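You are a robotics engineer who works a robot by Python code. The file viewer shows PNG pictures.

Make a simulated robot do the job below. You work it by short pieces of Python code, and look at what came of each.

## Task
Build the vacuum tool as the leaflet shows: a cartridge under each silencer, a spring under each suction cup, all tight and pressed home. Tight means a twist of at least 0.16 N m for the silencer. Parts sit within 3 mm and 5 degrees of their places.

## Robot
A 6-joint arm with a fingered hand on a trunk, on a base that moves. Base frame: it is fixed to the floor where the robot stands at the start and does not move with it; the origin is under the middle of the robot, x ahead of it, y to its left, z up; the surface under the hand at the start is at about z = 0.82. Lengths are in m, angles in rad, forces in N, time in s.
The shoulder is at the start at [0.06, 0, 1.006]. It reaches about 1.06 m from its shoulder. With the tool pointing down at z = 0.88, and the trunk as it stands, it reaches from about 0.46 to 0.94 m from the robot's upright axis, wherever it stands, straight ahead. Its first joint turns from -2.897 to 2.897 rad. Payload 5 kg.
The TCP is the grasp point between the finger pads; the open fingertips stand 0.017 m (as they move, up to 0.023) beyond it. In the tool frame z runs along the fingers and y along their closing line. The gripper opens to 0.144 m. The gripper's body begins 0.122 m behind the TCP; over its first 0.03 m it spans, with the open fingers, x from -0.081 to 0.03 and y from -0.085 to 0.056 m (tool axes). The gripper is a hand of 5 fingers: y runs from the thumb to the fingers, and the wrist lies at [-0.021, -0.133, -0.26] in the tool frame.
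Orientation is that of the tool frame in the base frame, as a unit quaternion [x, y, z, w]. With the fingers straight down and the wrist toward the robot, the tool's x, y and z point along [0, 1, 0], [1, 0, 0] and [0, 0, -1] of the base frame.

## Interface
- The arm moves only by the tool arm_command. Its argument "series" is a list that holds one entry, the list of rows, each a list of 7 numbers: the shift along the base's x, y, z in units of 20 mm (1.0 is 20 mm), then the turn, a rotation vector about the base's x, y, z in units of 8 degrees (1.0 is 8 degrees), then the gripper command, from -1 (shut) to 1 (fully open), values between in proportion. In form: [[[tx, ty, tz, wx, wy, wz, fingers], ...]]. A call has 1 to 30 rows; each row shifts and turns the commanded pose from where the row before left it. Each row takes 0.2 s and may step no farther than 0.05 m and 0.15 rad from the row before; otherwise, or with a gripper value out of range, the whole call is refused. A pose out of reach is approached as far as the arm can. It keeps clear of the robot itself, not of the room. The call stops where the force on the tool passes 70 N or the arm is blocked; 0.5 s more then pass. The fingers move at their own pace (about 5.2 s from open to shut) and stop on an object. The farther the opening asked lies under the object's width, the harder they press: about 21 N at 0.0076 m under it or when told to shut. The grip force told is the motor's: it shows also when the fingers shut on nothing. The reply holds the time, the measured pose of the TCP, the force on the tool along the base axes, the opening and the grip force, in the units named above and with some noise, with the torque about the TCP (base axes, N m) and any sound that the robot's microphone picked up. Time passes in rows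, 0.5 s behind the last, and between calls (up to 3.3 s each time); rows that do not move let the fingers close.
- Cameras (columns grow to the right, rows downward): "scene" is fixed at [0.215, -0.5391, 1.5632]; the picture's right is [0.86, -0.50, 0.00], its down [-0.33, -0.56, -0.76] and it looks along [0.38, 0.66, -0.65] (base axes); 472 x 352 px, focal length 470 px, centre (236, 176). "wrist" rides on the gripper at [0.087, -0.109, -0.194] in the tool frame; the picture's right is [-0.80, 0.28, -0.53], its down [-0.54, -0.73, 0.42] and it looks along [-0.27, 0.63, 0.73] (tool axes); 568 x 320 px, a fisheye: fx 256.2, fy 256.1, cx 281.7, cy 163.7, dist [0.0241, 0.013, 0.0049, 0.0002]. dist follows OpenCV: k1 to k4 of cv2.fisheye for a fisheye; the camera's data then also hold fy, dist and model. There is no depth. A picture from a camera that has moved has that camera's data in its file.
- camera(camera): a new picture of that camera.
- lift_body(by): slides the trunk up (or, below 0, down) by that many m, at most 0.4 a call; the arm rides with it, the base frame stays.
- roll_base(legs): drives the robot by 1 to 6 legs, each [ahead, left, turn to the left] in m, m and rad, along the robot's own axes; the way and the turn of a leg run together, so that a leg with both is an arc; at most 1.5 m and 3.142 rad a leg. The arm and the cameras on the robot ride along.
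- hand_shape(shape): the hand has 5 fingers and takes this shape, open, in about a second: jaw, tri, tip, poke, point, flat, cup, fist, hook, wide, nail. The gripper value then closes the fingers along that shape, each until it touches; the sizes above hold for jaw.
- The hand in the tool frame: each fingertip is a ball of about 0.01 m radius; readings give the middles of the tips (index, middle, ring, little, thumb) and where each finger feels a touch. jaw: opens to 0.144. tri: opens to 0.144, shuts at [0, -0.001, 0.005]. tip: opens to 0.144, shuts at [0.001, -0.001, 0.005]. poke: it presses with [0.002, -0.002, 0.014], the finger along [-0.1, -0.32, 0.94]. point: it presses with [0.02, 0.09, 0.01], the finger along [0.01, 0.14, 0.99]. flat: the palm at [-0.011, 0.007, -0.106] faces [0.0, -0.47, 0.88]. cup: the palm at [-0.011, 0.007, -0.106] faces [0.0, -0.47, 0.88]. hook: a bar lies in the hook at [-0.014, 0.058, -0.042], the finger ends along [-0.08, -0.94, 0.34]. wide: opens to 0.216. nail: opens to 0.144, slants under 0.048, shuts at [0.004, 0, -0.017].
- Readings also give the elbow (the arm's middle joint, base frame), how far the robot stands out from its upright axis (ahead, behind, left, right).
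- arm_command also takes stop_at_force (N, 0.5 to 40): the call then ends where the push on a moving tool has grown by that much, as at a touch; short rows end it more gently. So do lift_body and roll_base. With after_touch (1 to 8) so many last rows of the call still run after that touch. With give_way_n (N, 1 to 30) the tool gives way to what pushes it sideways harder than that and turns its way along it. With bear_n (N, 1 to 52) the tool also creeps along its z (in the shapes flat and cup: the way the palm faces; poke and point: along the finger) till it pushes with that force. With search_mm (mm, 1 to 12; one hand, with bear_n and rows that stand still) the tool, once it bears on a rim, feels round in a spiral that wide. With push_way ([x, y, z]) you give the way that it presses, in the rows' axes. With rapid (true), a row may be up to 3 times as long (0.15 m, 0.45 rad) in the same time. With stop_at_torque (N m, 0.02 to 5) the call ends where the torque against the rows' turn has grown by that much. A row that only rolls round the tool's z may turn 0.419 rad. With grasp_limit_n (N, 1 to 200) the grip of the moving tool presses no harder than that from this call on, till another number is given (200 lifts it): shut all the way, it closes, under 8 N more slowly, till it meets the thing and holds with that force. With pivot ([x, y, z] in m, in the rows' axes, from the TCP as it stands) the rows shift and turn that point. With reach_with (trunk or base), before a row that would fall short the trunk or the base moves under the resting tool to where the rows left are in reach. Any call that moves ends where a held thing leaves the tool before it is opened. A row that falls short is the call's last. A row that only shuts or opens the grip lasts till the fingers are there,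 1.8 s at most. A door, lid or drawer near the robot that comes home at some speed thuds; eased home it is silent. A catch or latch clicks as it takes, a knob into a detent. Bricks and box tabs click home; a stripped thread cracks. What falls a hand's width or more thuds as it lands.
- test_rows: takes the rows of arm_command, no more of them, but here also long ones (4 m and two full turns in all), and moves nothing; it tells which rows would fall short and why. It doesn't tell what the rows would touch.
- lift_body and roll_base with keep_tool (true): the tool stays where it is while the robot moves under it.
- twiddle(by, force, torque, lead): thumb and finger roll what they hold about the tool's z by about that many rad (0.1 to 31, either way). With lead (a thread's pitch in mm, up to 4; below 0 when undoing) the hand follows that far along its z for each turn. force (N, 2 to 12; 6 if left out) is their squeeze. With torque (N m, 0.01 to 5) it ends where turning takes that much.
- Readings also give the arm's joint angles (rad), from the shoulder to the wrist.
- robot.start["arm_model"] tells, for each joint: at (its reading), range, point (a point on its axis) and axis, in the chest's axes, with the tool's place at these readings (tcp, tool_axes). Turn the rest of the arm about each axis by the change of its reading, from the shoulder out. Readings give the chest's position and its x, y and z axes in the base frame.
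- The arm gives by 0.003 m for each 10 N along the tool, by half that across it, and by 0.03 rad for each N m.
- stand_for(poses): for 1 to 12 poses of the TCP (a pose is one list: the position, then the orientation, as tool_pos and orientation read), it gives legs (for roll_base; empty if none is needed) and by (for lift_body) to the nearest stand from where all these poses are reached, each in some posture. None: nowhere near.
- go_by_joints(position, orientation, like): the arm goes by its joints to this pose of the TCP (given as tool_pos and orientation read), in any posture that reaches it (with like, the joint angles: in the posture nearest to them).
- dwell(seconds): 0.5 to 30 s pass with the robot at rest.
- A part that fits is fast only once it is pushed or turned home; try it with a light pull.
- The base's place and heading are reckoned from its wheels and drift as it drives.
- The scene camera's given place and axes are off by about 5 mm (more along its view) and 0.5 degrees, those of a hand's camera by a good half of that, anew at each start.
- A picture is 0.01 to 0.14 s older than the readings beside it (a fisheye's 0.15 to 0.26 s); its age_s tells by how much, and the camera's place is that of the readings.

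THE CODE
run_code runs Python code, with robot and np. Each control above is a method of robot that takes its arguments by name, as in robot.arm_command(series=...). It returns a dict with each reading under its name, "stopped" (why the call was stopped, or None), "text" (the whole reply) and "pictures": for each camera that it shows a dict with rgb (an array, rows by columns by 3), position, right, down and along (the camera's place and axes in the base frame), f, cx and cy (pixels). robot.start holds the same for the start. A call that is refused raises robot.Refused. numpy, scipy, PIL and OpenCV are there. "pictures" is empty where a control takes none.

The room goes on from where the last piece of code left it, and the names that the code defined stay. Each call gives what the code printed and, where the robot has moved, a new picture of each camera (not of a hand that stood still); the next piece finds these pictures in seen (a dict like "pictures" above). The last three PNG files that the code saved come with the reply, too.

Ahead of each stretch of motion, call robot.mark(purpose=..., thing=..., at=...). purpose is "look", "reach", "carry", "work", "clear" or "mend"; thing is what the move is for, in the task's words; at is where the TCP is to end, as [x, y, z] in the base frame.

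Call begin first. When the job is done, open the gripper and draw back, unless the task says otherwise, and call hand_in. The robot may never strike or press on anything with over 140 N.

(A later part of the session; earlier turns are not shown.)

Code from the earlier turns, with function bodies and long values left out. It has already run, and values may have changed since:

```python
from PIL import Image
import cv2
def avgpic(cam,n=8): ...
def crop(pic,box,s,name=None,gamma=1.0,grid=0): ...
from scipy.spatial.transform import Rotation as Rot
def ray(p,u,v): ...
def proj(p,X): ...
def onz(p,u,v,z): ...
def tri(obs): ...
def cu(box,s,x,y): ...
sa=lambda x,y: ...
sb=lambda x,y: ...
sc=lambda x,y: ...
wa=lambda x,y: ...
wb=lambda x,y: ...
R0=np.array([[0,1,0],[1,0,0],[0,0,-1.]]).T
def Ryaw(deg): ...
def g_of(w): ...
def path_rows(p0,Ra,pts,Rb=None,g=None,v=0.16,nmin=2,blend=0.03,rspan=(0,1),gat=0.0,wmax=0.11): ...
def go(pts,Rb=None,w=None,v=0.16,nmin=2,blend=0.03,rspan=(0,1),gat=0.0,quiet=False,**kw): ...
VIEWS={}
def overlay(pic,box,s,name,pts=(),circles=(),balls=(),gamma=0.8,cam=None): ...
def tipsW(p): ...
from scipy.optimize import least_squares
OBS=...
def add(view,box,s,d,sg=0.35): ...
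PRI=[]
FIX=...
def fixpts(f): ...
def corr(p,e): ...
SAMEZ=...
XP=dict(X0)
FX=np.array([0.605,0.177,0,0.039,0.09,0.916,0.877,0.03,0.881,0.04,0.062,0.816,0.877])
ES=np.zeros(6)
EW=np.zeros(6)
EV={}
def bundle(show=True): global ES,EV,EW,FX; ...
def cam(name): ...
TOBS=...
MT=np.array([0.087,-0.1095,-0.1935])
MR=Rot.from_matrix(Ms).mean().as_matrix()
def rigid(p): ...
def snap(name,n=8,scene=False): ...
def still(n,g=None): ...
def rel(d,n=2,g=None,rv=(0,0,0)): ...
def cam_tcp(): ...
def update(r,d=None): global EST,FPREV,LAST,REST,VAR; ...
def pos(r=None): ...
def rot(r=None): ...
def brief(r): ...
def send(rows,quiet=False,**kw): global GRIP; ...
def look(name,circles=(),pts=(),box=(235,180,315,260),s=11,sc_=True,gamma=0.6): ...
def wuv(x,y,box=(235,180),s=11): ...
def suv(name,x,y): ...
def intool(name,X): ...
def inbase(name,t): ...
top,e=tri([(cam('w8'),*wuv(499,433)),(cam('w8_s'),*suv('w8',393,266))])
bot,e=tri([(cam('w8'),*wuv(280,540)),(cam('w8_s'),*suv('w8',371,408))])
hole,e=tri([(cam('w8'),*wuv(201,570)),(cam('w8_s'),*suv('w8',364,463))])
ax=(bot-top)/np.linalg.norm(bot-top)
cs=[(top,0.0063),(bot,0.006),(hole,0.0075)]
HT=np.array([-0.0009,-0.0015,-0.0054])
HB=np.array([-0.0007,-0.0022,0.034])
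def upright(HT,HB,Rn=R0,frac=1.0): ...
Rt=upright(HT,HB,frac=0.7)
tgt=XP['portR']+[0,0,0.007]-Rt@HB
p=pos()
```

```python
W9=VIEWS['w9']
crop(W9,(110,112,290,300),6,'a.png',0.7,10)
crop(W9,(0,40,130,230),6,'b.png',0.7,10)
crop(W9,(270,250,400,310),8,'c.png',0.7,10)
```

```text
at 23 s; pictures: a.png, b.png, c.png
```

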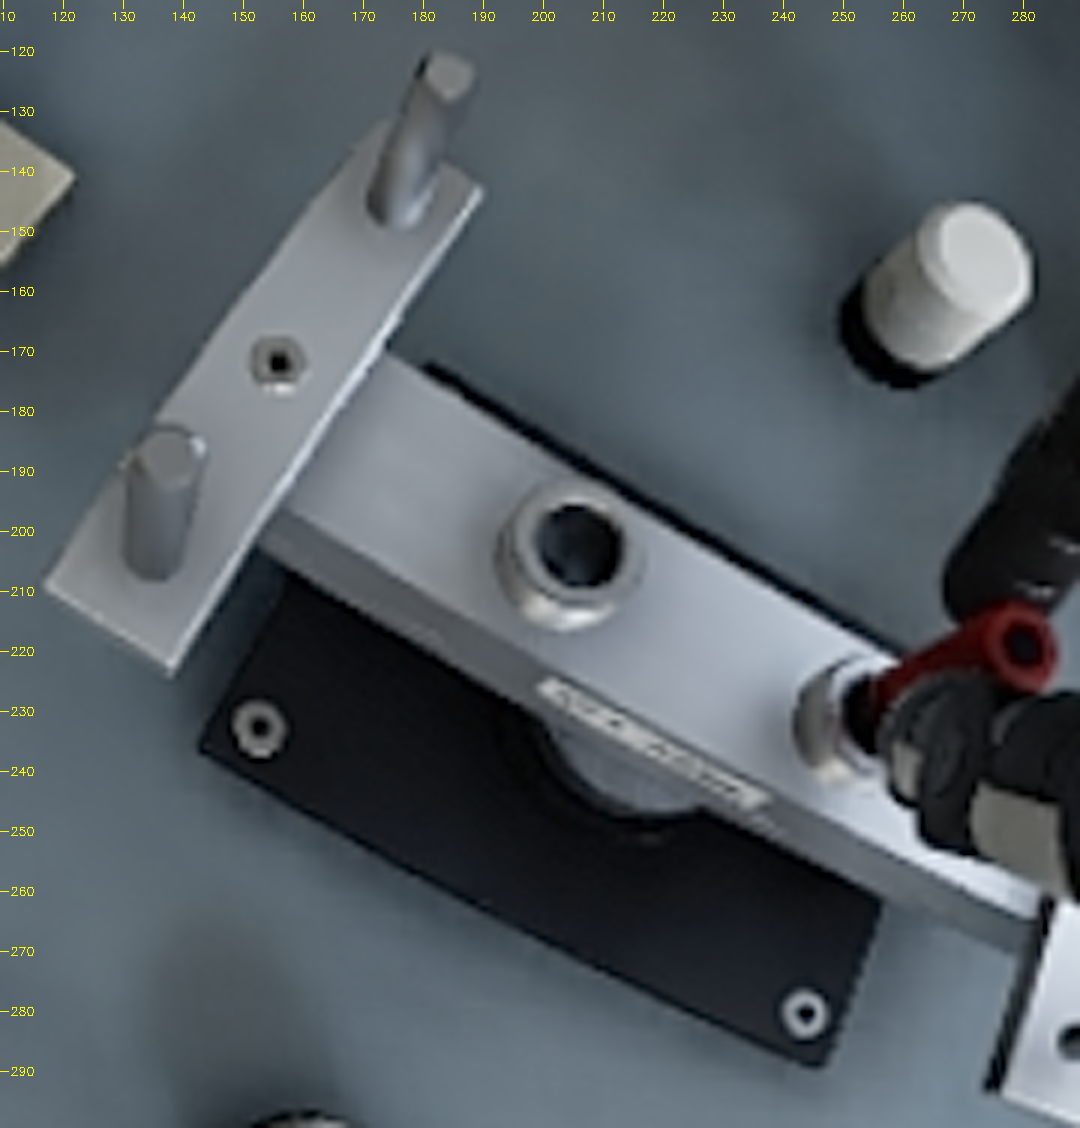

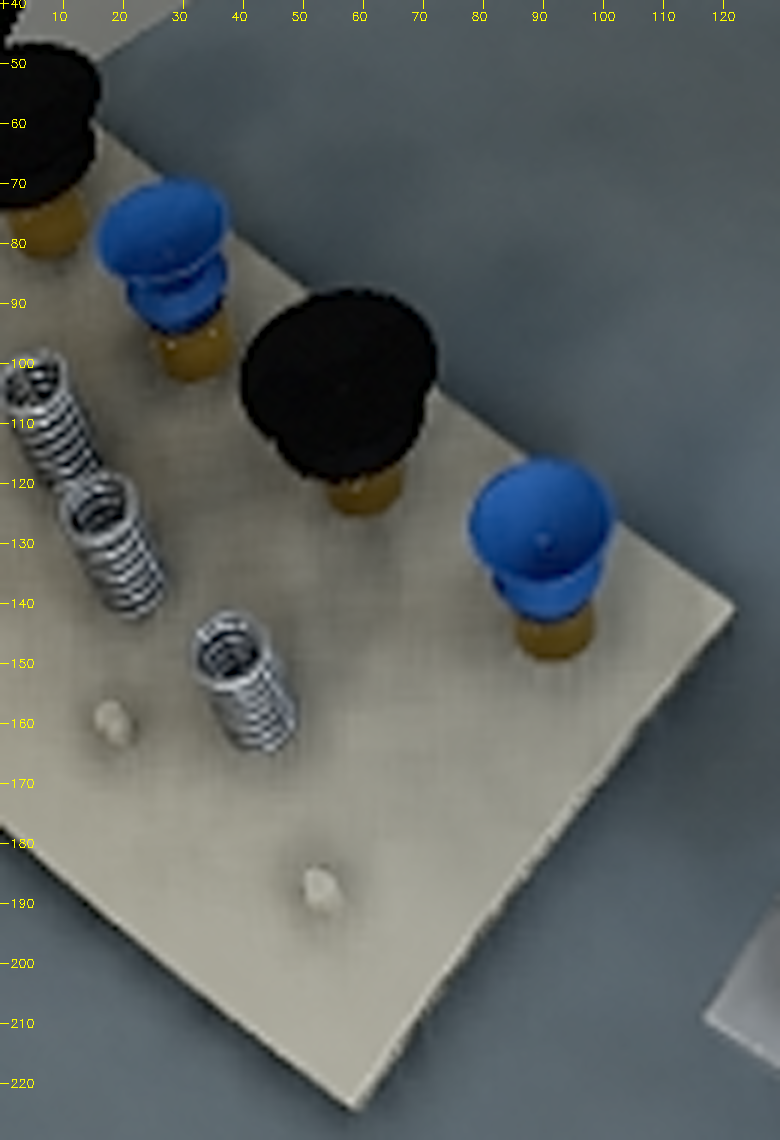

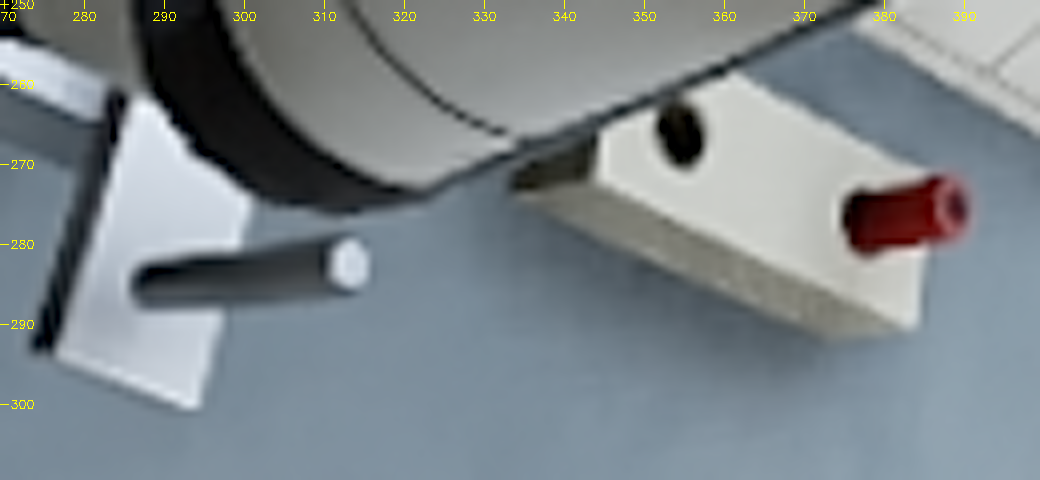

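```python
add('w9',(110,112),6,dict(postFL_top=(450,76,.4),postFL_bot=(397,203,.7),postNL_top=(168,457,.4),postNL_bot=(154,552,.7),screwL=(279,362),portL=(580,546),baseNL=(260,728),baseNR=(805,1013),silF_top=(977,254,.5),cornNL=(196,748,.7),cornNR=(824,1072,.7)))
add('w9',(0,40),6,dict(trayNR=(356,1109,.7),blue2=(542,520,.5),blue1=(163,229,.5),black2=(339,362,.8),spr4=(229,651,.5),spr3=(97,508,.5),spr2=(33,386,.6),pin4=(319,884,.7),pin3=(111,717,.7)))
add('w9',(270,250),8,dict(postNR_top=(349,264,.4),postNR_bot=(150,286,.7),cart2_top=(953,207,.5),blockNL=(596,181,.7),hole1=(681,134,.4)))
add('w0',(20,90),9,dict(spr3=(488,484,1.0)))
OBS.append(('w8','hole1',*wuv(201,570),.4)); OBS.append(('s0','hole1',*suv('w8',364,463),.3))
HOBS=[('w8','c1top',*wuv(499,433),.3),('w8_s','c1top',*suv('w8',393,266),.3),('w9_s','c1top',*suv('w9',393,258),.3)]
HP={'c1top':HT.copy()}
def bundle(show=True):
    global FX,ES,EW,EV
    free=sorted({o[1] for o in OBS}-set(FIX)); vs=sorted({o[0] for o in OBS if VIEWS[o[0]].get('model')=='fisheye'})
    hk=sorted({o[1] for o in HOBS})
    for k in free:
        if k not in XP:
            oo=[(cam(o[0]),o[2],o[3]) for o in OBS if o[1]==k]
            XP[k]=tri(oo)[0] if len(oo)>1 else onz(*oo[0],0.85)
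    x0=np.r_[ES,EW,FX,np.concatenate([XP[k] for k in free]),np.concatenate([EV.get(v,np.zeros(6)) for v in vs]),np.concatenate([HP.get(k,np.zeros(3)) for k in hk])]
    byv={}
    for o in OBS: byv.setdefault(o[0],[]).append(o)
    def unpack(x):
        pts=fixpts(x[12:25]); 
        for i,k in enumerate(free): pts[k]=x[25+3*i:28+3*i]
        o=25+3*len(free); ev={v:x[o+6*i:o+6*i+6] for i,v in enumerate(vs)}
        o+=6*len(vs); hp={k:x[o+3*i:o+3*i+3] for i,k in enumerate(hk)}
        return x[:6],x[6:12],pts,ev,hp
    def toolproj(v,t,es,ew,ev):
        p=VIEWS[v]
        if p.get('model')=='fisheye': return proj(corr(p,ew),p['tcp']+p['R']@t)
        q=corr(VIEWS[v[:-2]],ev.get(v[:-2],np.zeros(6))); Rq=np.stack([q['right'],q['down'],q['along']],1)@MR.T
        return proj(corr(p,es),q['position']+Rq@(t-MT))
    def res(x):
        es,ew,pts,ev,hp=unpack(x); R=[]
        for v,oo in byv.items():
            c_=corr(VIEWS[v],ew+ev[v] if v in ev else es)
            uv=proj(c_,np.array([pts[o[1]] for o in oo])); m=np.array([o[2:5] for o in oo])
            R.append(((uv-m[:,:2])/m[:,2:]).ravel())
        for v,t,u_,v_,sg in TOBS: R.append((toolproj(v,t,es,ew,ev)-[u_,v_])/sg)
        for v,k,u_,v_,sg in HOBS: R.append((toolproj(v,hp[k],es,ew,ev)-[u_,v_])/sg)
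        R+=[es[:3]/0.005,es[3:]/0.008,ew[:3]/0.0025,ew[3:]/0.005]
        for v in vs: R+=[ev[v][:3]/0.0004,ev[v][3:]/0.001]
        R.append(np.array([(pts[a][2]-pts[b][2])/0.0003 for a,b in SAMEZ if a in pts and b in pts]))
        R.append(np.array([({**pts,**hp}[k][ax]-val)/sg for k,ax,val,sg in PRI]))
        R.append((x[25:25+3*len(free)]-x0[25:25+3*len(free)])/0.2)
        return np.concatenate(R)
    s=least_squares(res,x0,x_scale=0.001,loss='soft_l1',f_scale=2.0,max_nfev=12)
    ES,EW,pts,EV,hp=unpack(s.x); FX=s.x[12:25]; XP.update(pts); HP.update(hp)
    rr=res(s.x); i=0
    for v,oo in byv.items():
        for o in oo:
            e=rr[i:i+2]; i+=2
            if np.abs(e).max()>2.2: print('outlier',v,o[1],e*o[4])
    if show:
        sd=np.sqrt(np.diag(np.linalg.inv(s.jac.T@s.jac)))
        print('rms',np.sqrt(np.mean(rr[:i]**2)),'tool res',rr[i:i+2*len(TOBS)+2*len(HOBS)]);print('ES',ES);print('EW',EW,sd[6:12]);print('FX',FX);print('sd',sd[12:25]); print(HP)
SAMEZ.append(('spr3','spr4'))
PRI+=[('c1top',0,0.0003,0.0008),('c1top',1,-0.0017,0.0005)]
bundle(); print(EV['w9'],XP['portR'],XP['portL'],XP['cart2_top'])
top=inbase('w9',HP['c1top']); print('top',top)
bot,e=tri([(cam('w9'),*wuv(280,540)),(cam('w9_s'),*suv('w9',394,415))]); print(bot,e,intool('w9',bot))
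```

```text
rms 0.5153805344955691 tool res [ 0.306   0.8583  0.0898  0.1421  0.7333  0.2174  0.4947 -1.6044 -0.1681  0.0199 -0.3742 -0.0841  0.3591 -0.2336]
ES [-0.0014 -0.0028 -0.0033  0.0033 -0.0023  0.0028]
EW [ 0.0014 -0.0017  0.0015 -0.0023  0.003   0.0022] [0.0007 0.0007 0.0011 0.0018 0.0017 0.0027]
FX [0.6008 0.1746 0.0023 0.038  0.0877 0.9296 0.889  0.03   0.8917 0.0392 0.0608 0.8293 0.8894]
sd [0.0008 0.0007 0.003  0.0002 0.0002 0.0011 0.0012 0.0002 0.0011 0.0002 0.0003 0.0012 0.0011]
{'c1top': array([-0.0003, -0.0017, -0.0059])}
[-0.0002 -0.0013 -0.0003  0.0014 -0.0007  0.0016] [0.6008 0.1446 0.8917] [0.6007 0.2046 0.8917] [ 0.646  -0.1094  0.8699]
top [0.6006 0.1438 0.9379]
[0.6014 0.1446 0.899 ] [np.float64(0.6), np.float64(0.6)] [ 0.0006 -0.0011  0.033 ]
at 23 s; pictures: none, as the robot has not moved
```

```python
r=send(rel([-0.0002,0.0003,-0.005],1)+rel([0,0,-0.018],5),stop_at_force=4)
look('w10');
```

```text
time_s: 24.7 | tool_pos: [0.6028, 0.1446, 0.9099] | orientation: [0.708, 0.706, 0.001, 0.005] | wrist_force: [0.3, 0.3, 0.3] | moment: [0.0, 0.03, 0.01] | width: 0.0096 | finger_force: 15.0 | touch: [[0.0014, 0.0052, 0.0064], -, -, -, [0.0012, -0.0083, 0.0042]]
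  est [0.6023 0.1444 0.9094] zaxis [ 0.0085 -0.0057 -0.9999] index [0.002, 0.0128, 0.0054] thumb [-0.0002, -0.0175, 0.0042]
at 25 s; pictures: scene, wrist, a.png, c.png
```

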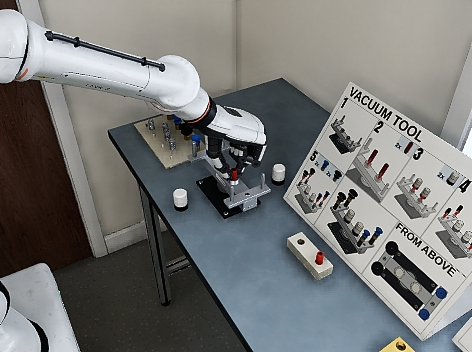

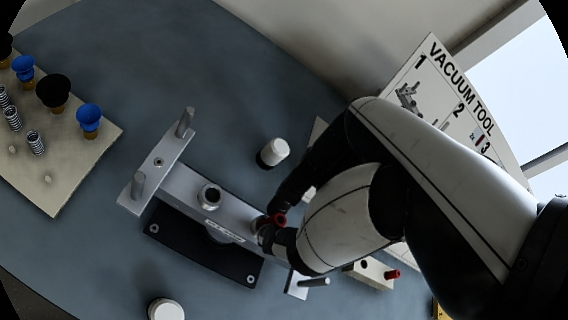

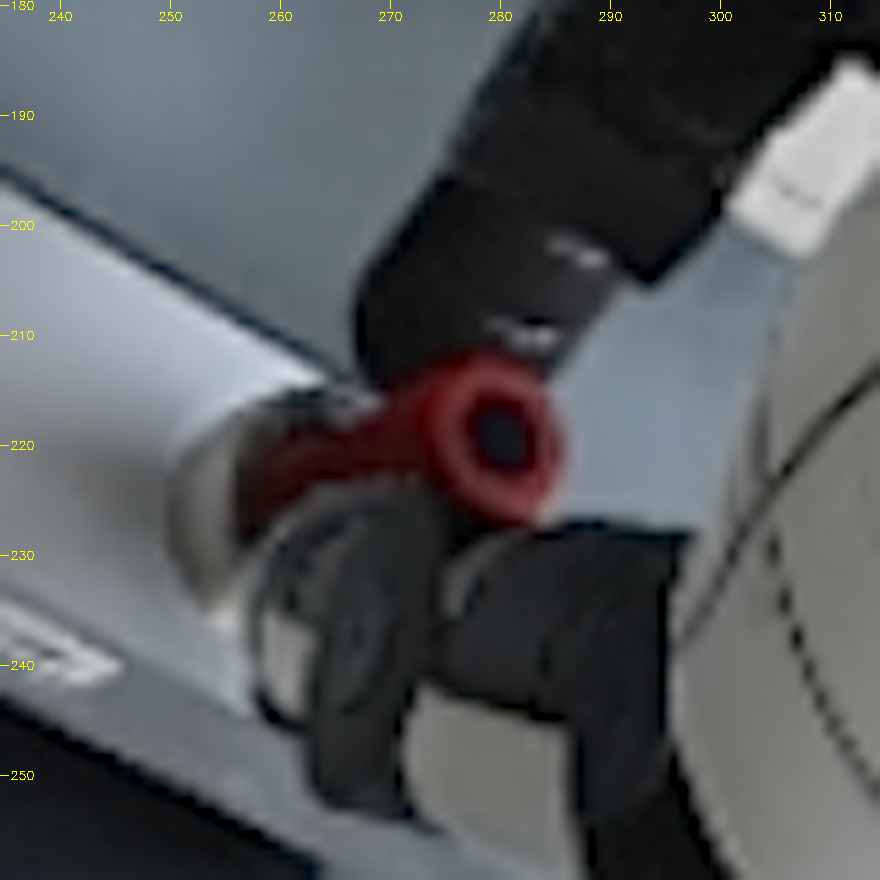

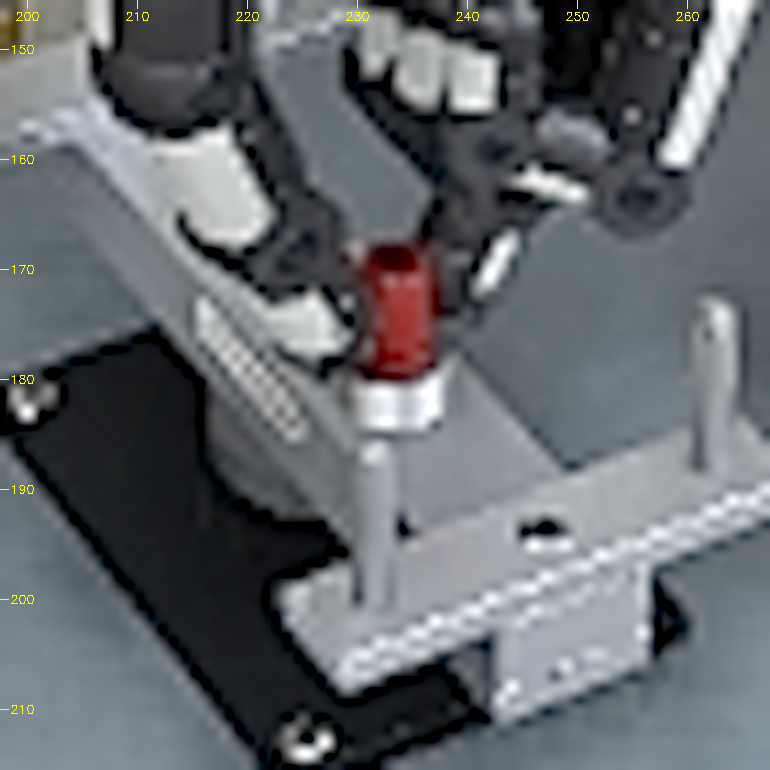

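```python
r=send(rel([0,0,-0.004],3),stop_at_force=2.5)
r=send(still(1,g_of(0.019)))
look('w11');
```

```text
time_s: 25.6 | tool_pos: [0.6021, 0.1441, 0.9064] | orientation: [0.708, 0.706, 0.002, 0.005] | wrist_force: [-0.4, 0.4, 0.0] | moment: [-0.01, -0.04, -0.03] | width: 0.0089 | finger_force: 14.5 | touch: [[0.0011, 0.0063, 0.0059], -, -, -, [0.0001, -0.0079, 0.0038]]
  est [0.6025 0.1443 0.9056] zaxis [ 0.0097 -0.0055 -0.9999] index [0.0018, 0.0136, 0.006] thumb [-0.0002, -0.0161, 0.004]
time_s: 27.1 | tool_pos: [0.6022, 0.1439, 0.9066] | orientation: [0.708, 0.706, 0.001, 0.005] | wrist_force: [-0.2, 0.1, -0.1] | mean force: [-0.14, 0.28, -0.06] | moment: [-0.02, -0.04, 0.04] | width: 0.0182 | finger_force: 0.1
  est [0.6026 0.1442 0.9058] zaxis [ 0.0094 -0.0062 -0.9999] index [0.0009, 0.0187, 0.0062] thumb [-0.0006, -0.02, 0.004]
at 27 s; pictures: scene, wrist, a.png, c.png
```

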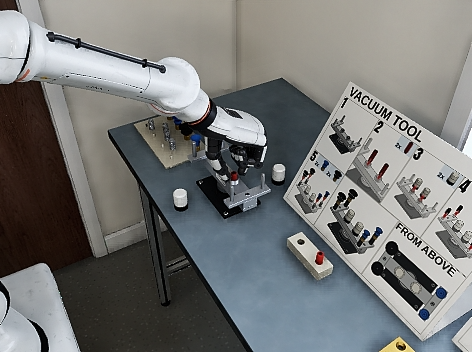

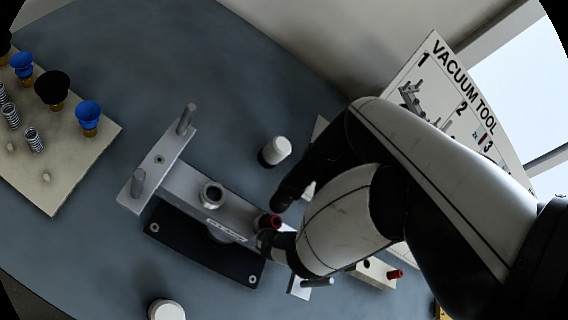

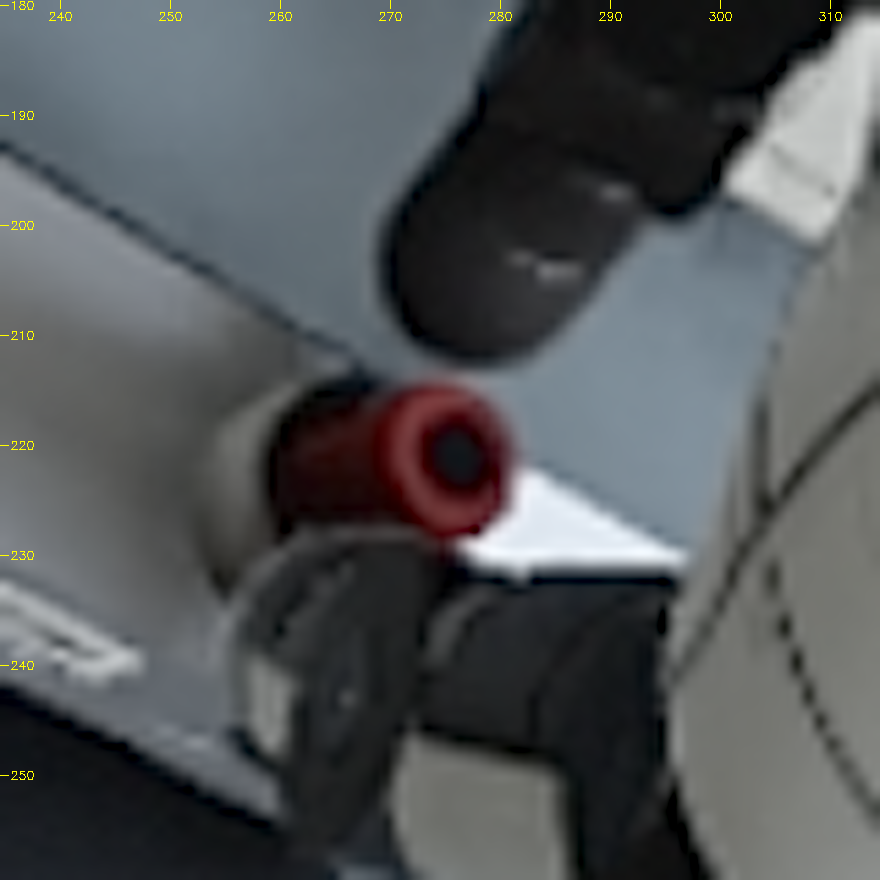

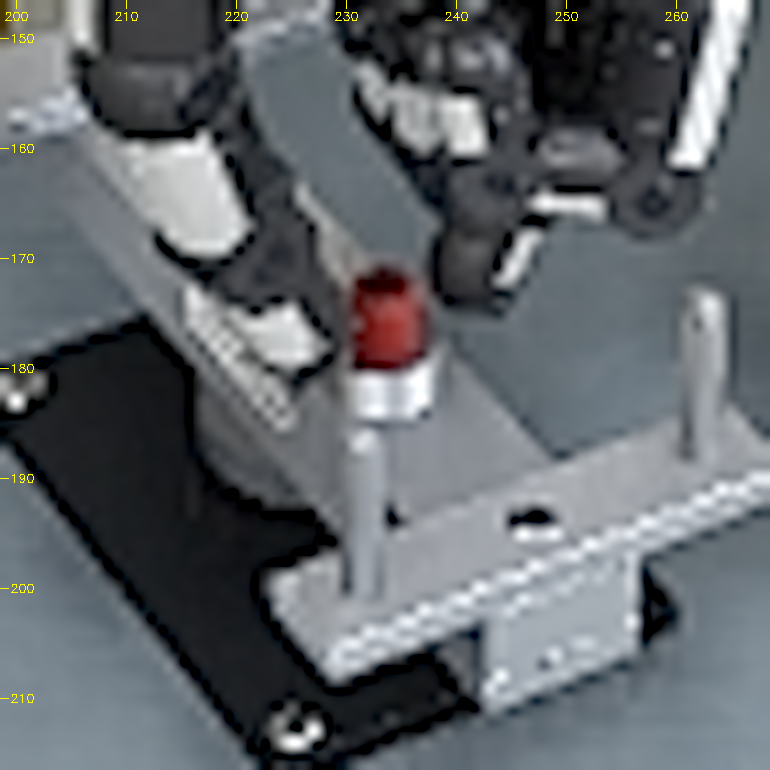

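```python
top,e=tri([(cam('w11'),*wuv(455,457)),(cam('w11_s'),*suv('w11',383,284))]); print('top',top,e)
P_=XP['portR']; t=np.array([P_[0]+0.0013,P_[1]-0.0008,top[2]+0.019])
robot.mark(purpose='work',thing='first cartridge',at=[t[0],t[1],0.912])
r=send(path_rows(pos(),rot(),[t],R0,None,v=0.06)+still(1,-1))
r=send(rel([0,0,-0.020],10),stop_at_force=15)
look('w12');
```

```text
top [0.6003 0.1445 0.9068] [np.float64(0.7), np.float64(0.7)]
time_s: 29.4 | tool_pos: [0.6022, 0.1444, 0.927] | orientation: [0.706, 0.709, 0.001, 0.001] | wrist_force: [0.8, 0.2, -0.1] | moment: [0.01, -0.01, 0.0] | width: 0.0 | finger_force: 3.1
  est [0.6022 0.1437 0.9263] zaxis [ 0.0037 -0.0007 -1.    ] index [0.0019, 0.0076, 0.0064] thumb [0.0001, -0.0097, 0.004]
time_s: 31.8 | tool_pos: [0.6038, 0.1457, 0.92] | orientation: [0.706, 0.708, 0.005, 0.003] | wrist_force: [-0.2, -0.2, 3.3] | moment: [0.01, 0.02, -0.01] | width: 0.0 | finger_force: 14.8 | stopped in row 9: the force on the tool changed by as much as was asked; the commanded pose now lies on the row's line, as far along as the tool got
  est [0.6044 0.1449 0.9201] zaxis [ 0.0124  0.0026 -0.9999] index [0.0031, 0.005, 0.0058] thumb [0.0001, -0.0097, 0.004]
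at 32 s; pictures: scene, wrist, a.png, c.png
```

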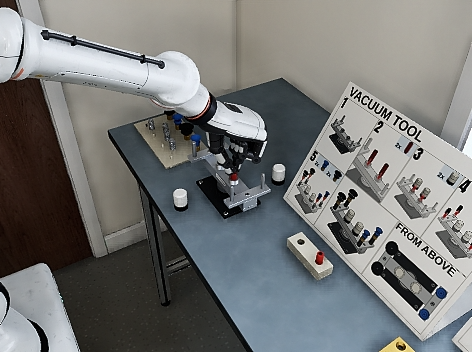

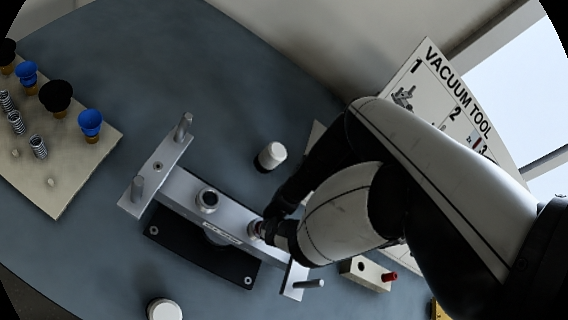

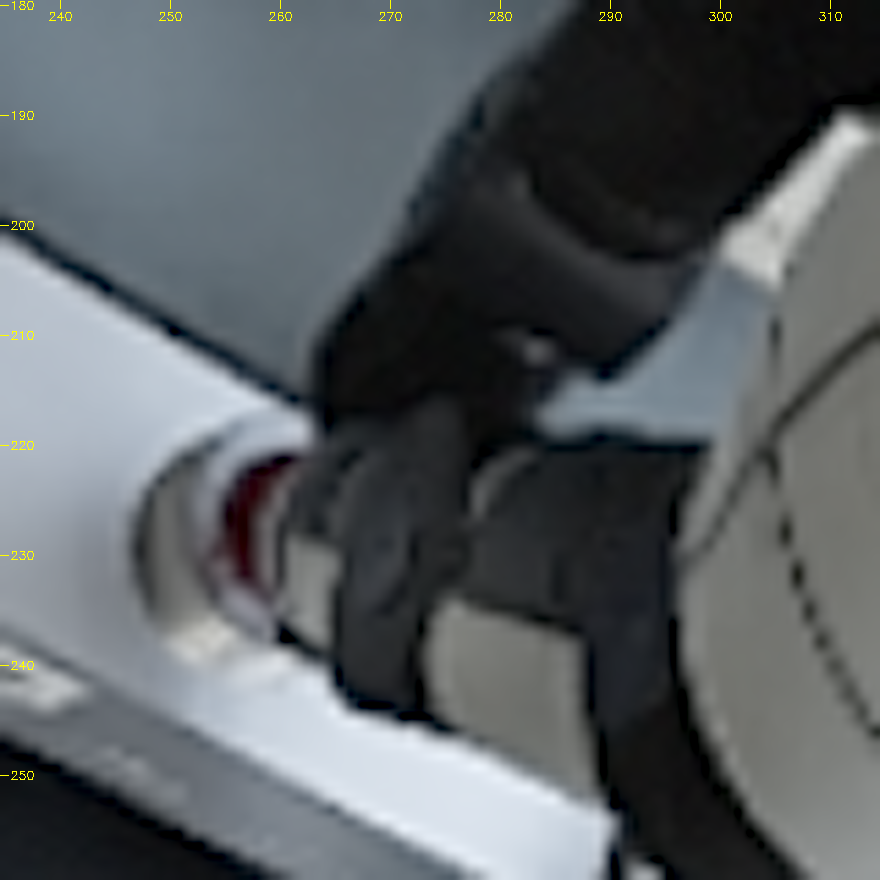

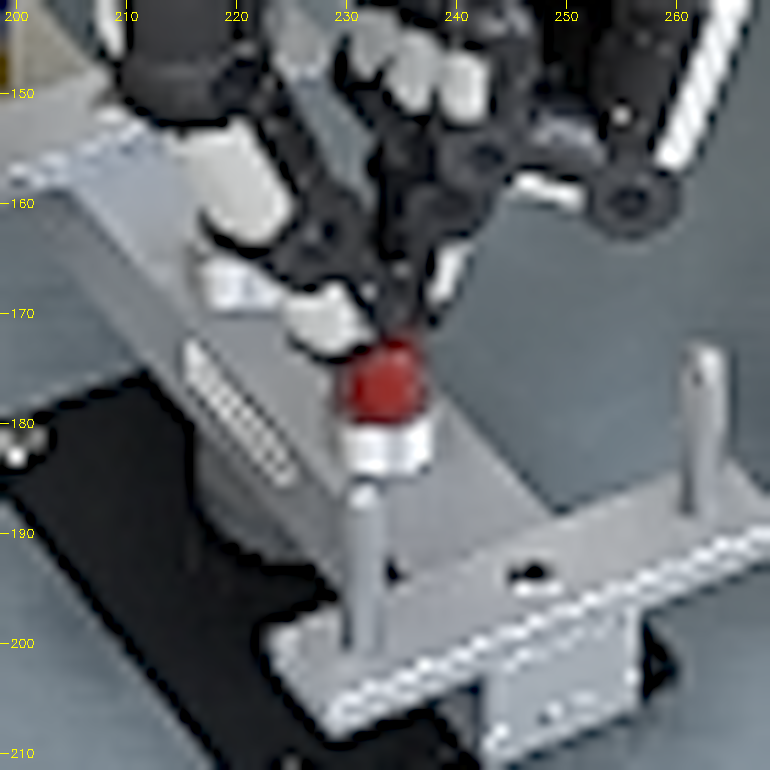

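```python
LO=XP['leaf_corner']; ltop=tri([(cam('s0'),350.5,81.5),(cam('w0'),307.5,87),(cam('w1'),318.5,8.5),(cam('w9'),418.5,41)])[0]
lr=onz(cam('s0'),422.5,340.5,LO[2]); eu=(lr-LO)/np.linalg.norm(lr-LO); ev_=(ltop-LO); Hh=np.linalg.norm(ev_); ev_/=Hh; print(LO,ltop,lr,Hh)
def rect(name,a0,a1,b0,b1,res):
    A,B=np.meshgrid(np.arange(a0,a1,res),np.arange(b1,b0,-res))
    X=LO+A[...,None]*eu+B[...,None]*ev_
    uv=proj(cam(name),X).astype(np.float32)
    im=cv2.remap(VIEWS[name]['rgb'].astype(np.float32),uv[...,0],uv[...,1],cv2.INTER_CUBIC)
    return np.clip(im,0,255).astype(np.uint8)
ims=[rect(n,0.215,0.315,0.14,0.24,0.0002) for n in('s0','w3','w6','w7')]
Image.fromarray(np.vstack([np.hstack(ims[:2]),np.hstack(ims[2:])])).save('a.png')
Image.fromarray(rect('s0',0,0.42,0,0.3,0.00035)).save('b.png')
Image.fromarray(rect('w6',0,0.32,0,0.3,0.0003)).save('c.png')
```

```text
[0.7014 0.0931 0.8265] [0.8527 0.092  1.0847] [ 0.7048 -0.3263  0.8265] 0.29922108699929245
at 32 s; pictures: a.png, b.png, c.png
```

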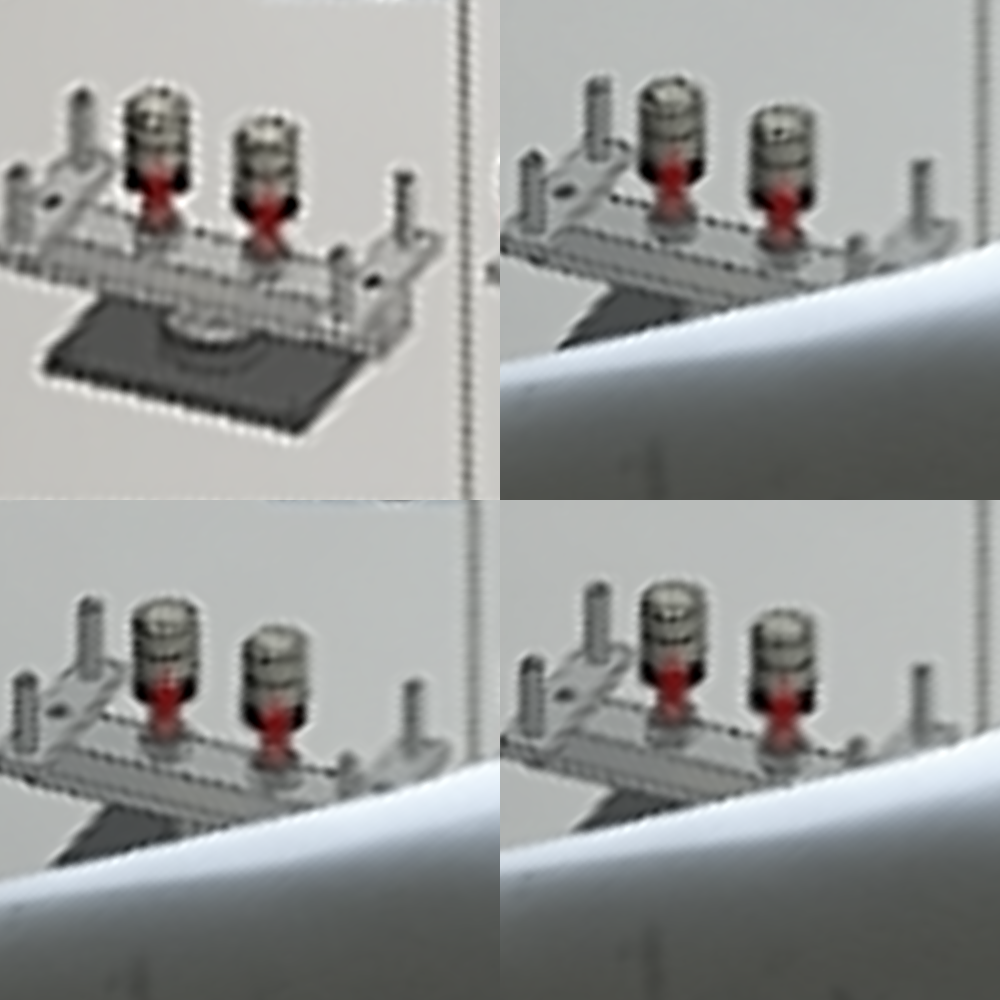

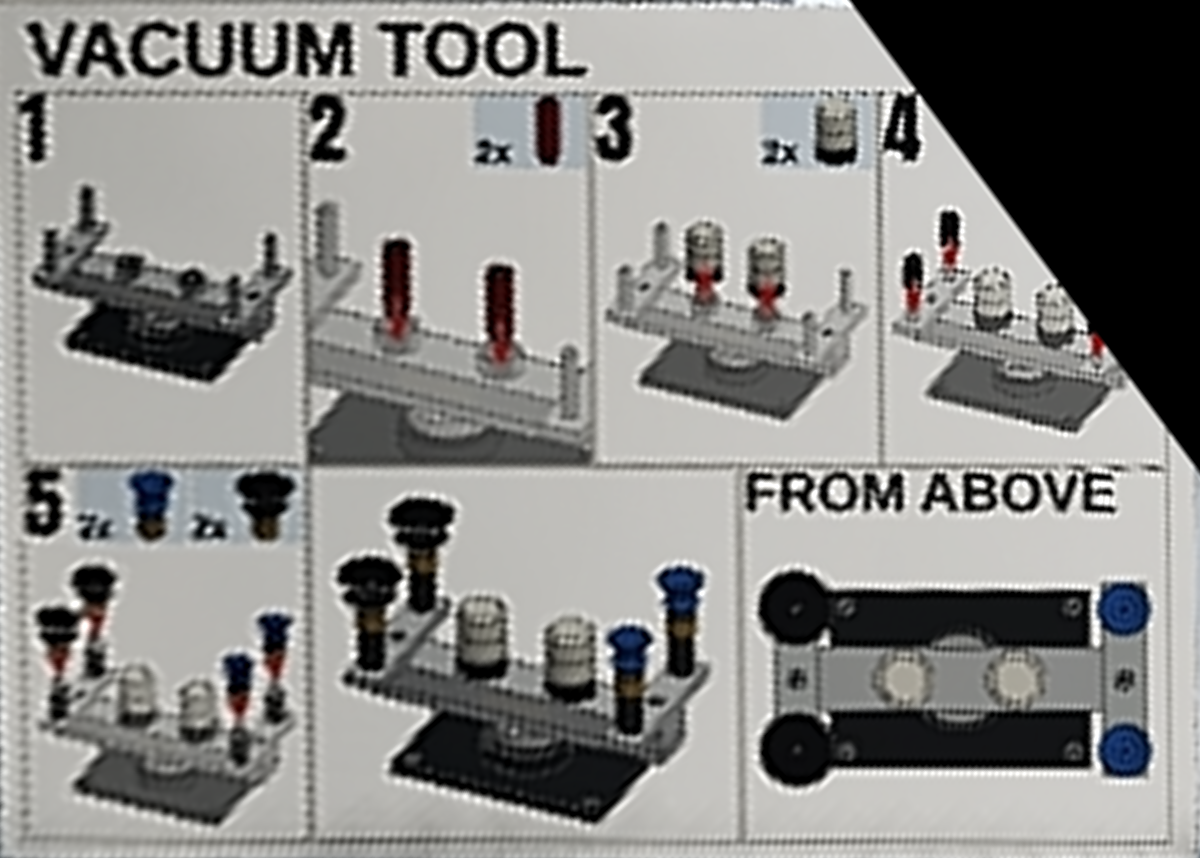

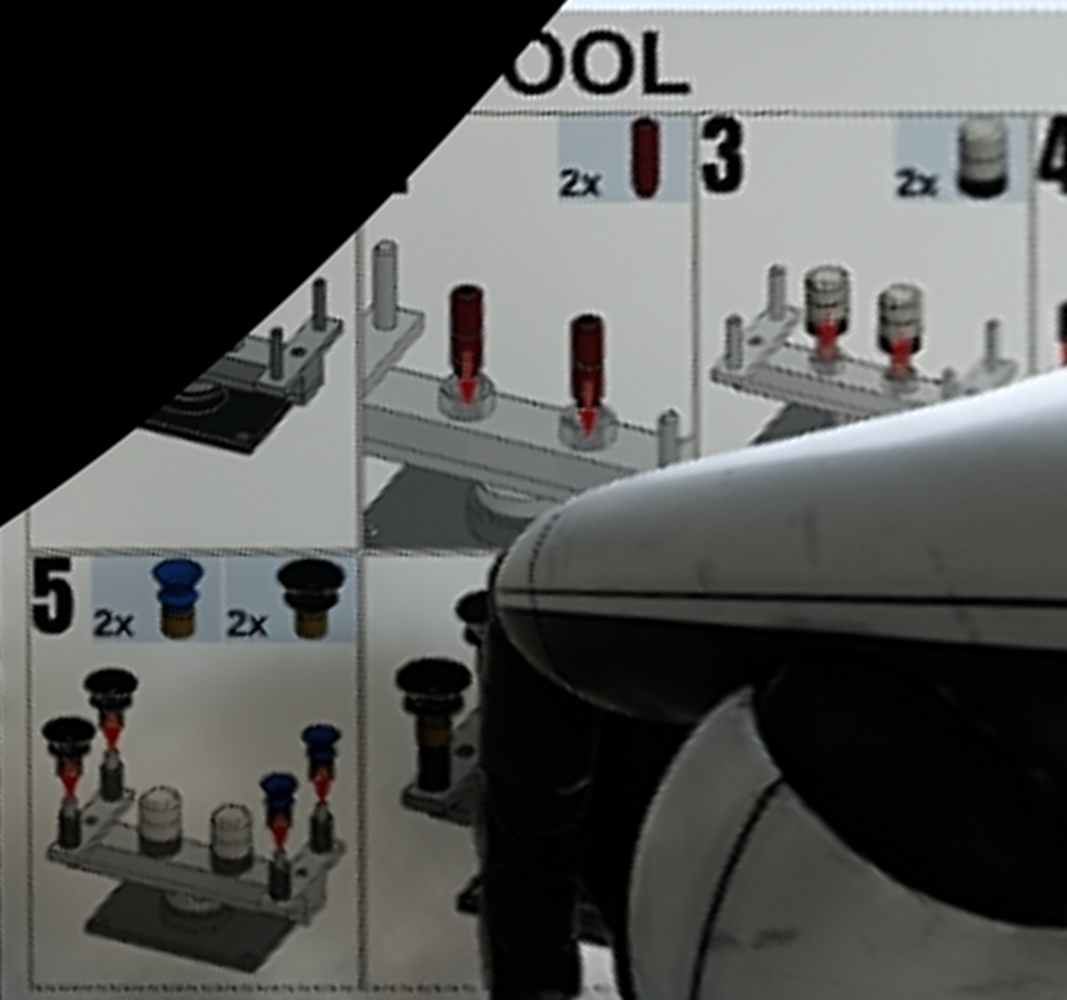

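```python
r=send(rel([-0.0015,-0.0015,-0.002],1)+rel([0,0,-0.024],8),stop_at_force=25)
look('w13');
```

```text
time_s: 33.8 | tool_pos: [0.6051, 0.1454, 0.9194] | orientation: [0.706, 0.708, 0.012, 0.003] | wrist_force: [-0.9, -0.7, 4.8] | moment: [0.03, 0.08, 0.0] | width: 0.0 | finger_force: 14.8 | stopped in row 7: the force on the tool changed by as much as was asked; the commanded pose now lies on the row's line, as far along as the tool got
  est [0.6057 0.145  0.9188] zaxis [ 0.0211  0.0111 -0.9997] index [0.0031, 0.005, 0.0058] thumb [0.0001, -0.0097, 0.004]
at 34 s; pictures: scene, wrist, a.png, c.png
```

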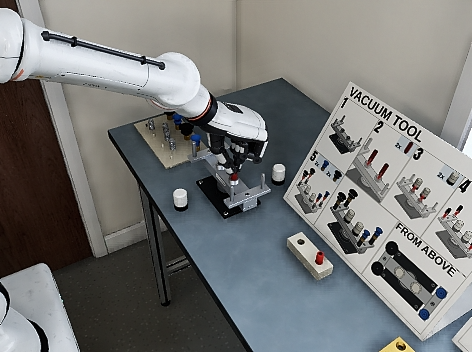

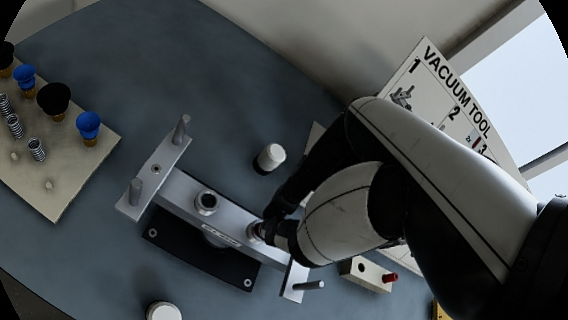

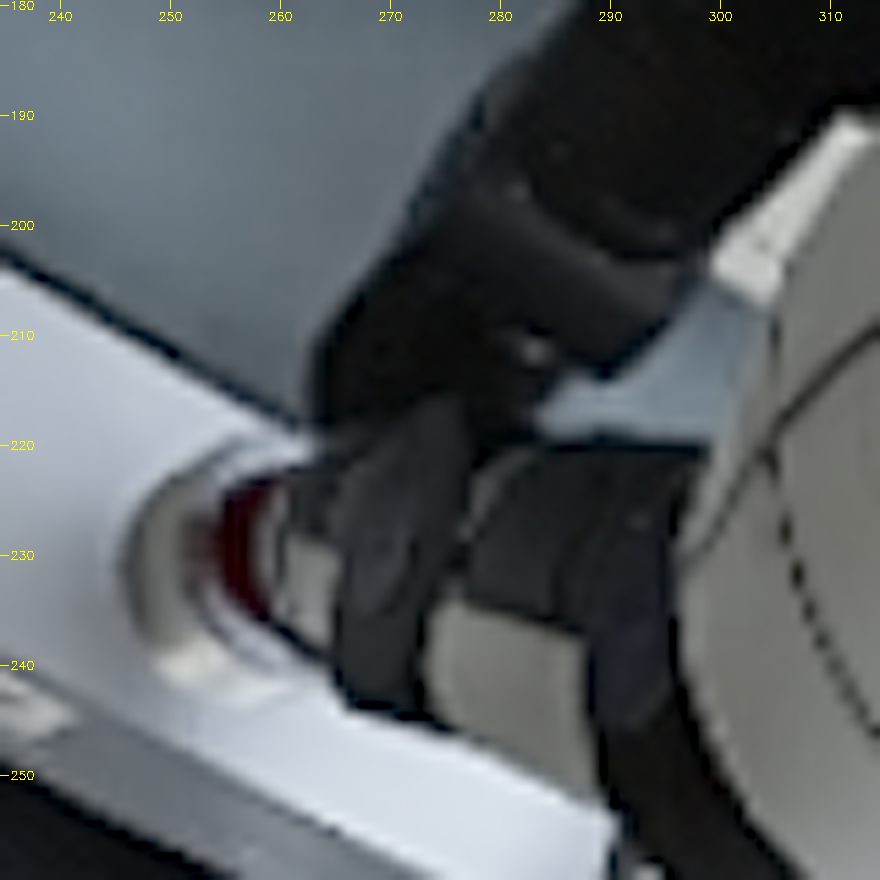

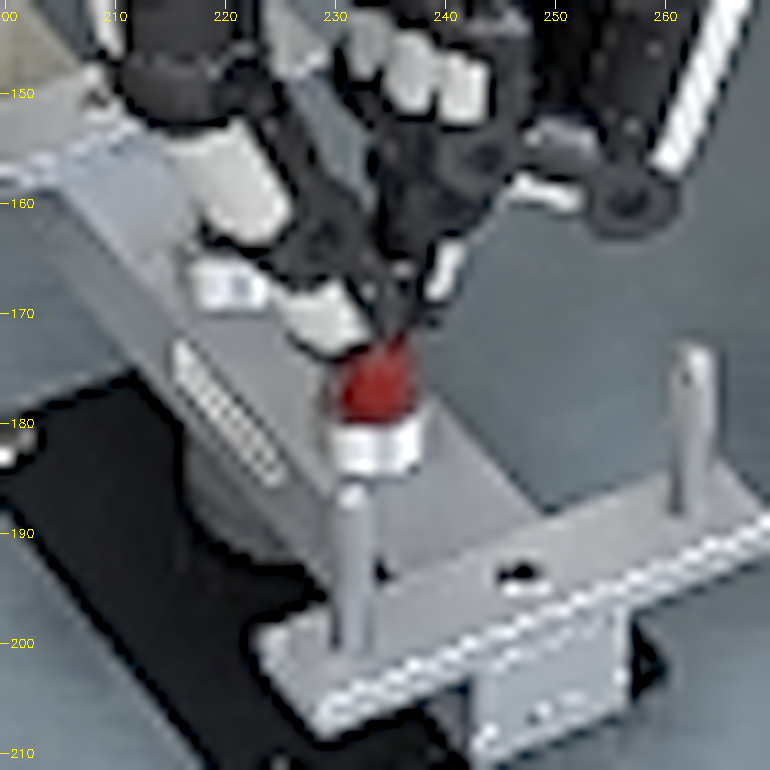

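```python
PC=np.array([0.0006,-0.0017,0.005])  # pinch centre in the tool frame
X=XP['cart2_top']; t=X+[0,0,-0.0125]-R0@PC; print(t)
robot.mark(purpose='reach',thing='second cartridge',at=list(t))
p=pos()
r=go([[p[0],p[1],0.97],[t[0],t[1],0.96],t+[0,0,0.028]],R0,w=0.024,blend=[0.03,0.05],gat=0.02,rspan=(0.05,0.9))
look('w14',circles=[(X,0.0063)]);
a=crop(VIEWS['w11_s'],(220,160,250,190),16,None,0.8,10); b=crop(VIEWS['w14_s'],(220,160,250,190),16,None,0.8,10)
Image.fromarray(np.hstack([a,b])).save('b.png')
```

```text
[ 0.6477 -0.11    0.8624]
time_s: 38.2 | tool_pos: [0.6469, -0.1113, 0.889] | orientation: [0.706, 0.708, 0.001, 0.0] | wrist_force: [0.5, 0.7, 0.0] | moment: [-0.01, 0.01, -0.01] | width: 0.0223 | finger_force: 0.0
  est [ 0.6465 -0.1113  0.8884] zaxis [ 0.0021 -0.0005 -1.    ] index [0.0, 0.0219, 0.0057] thumb [-0.0004, -0.023, 0.0042]
at 38 s; pictures: scene, wrist, a.png, c.png, b.png
```

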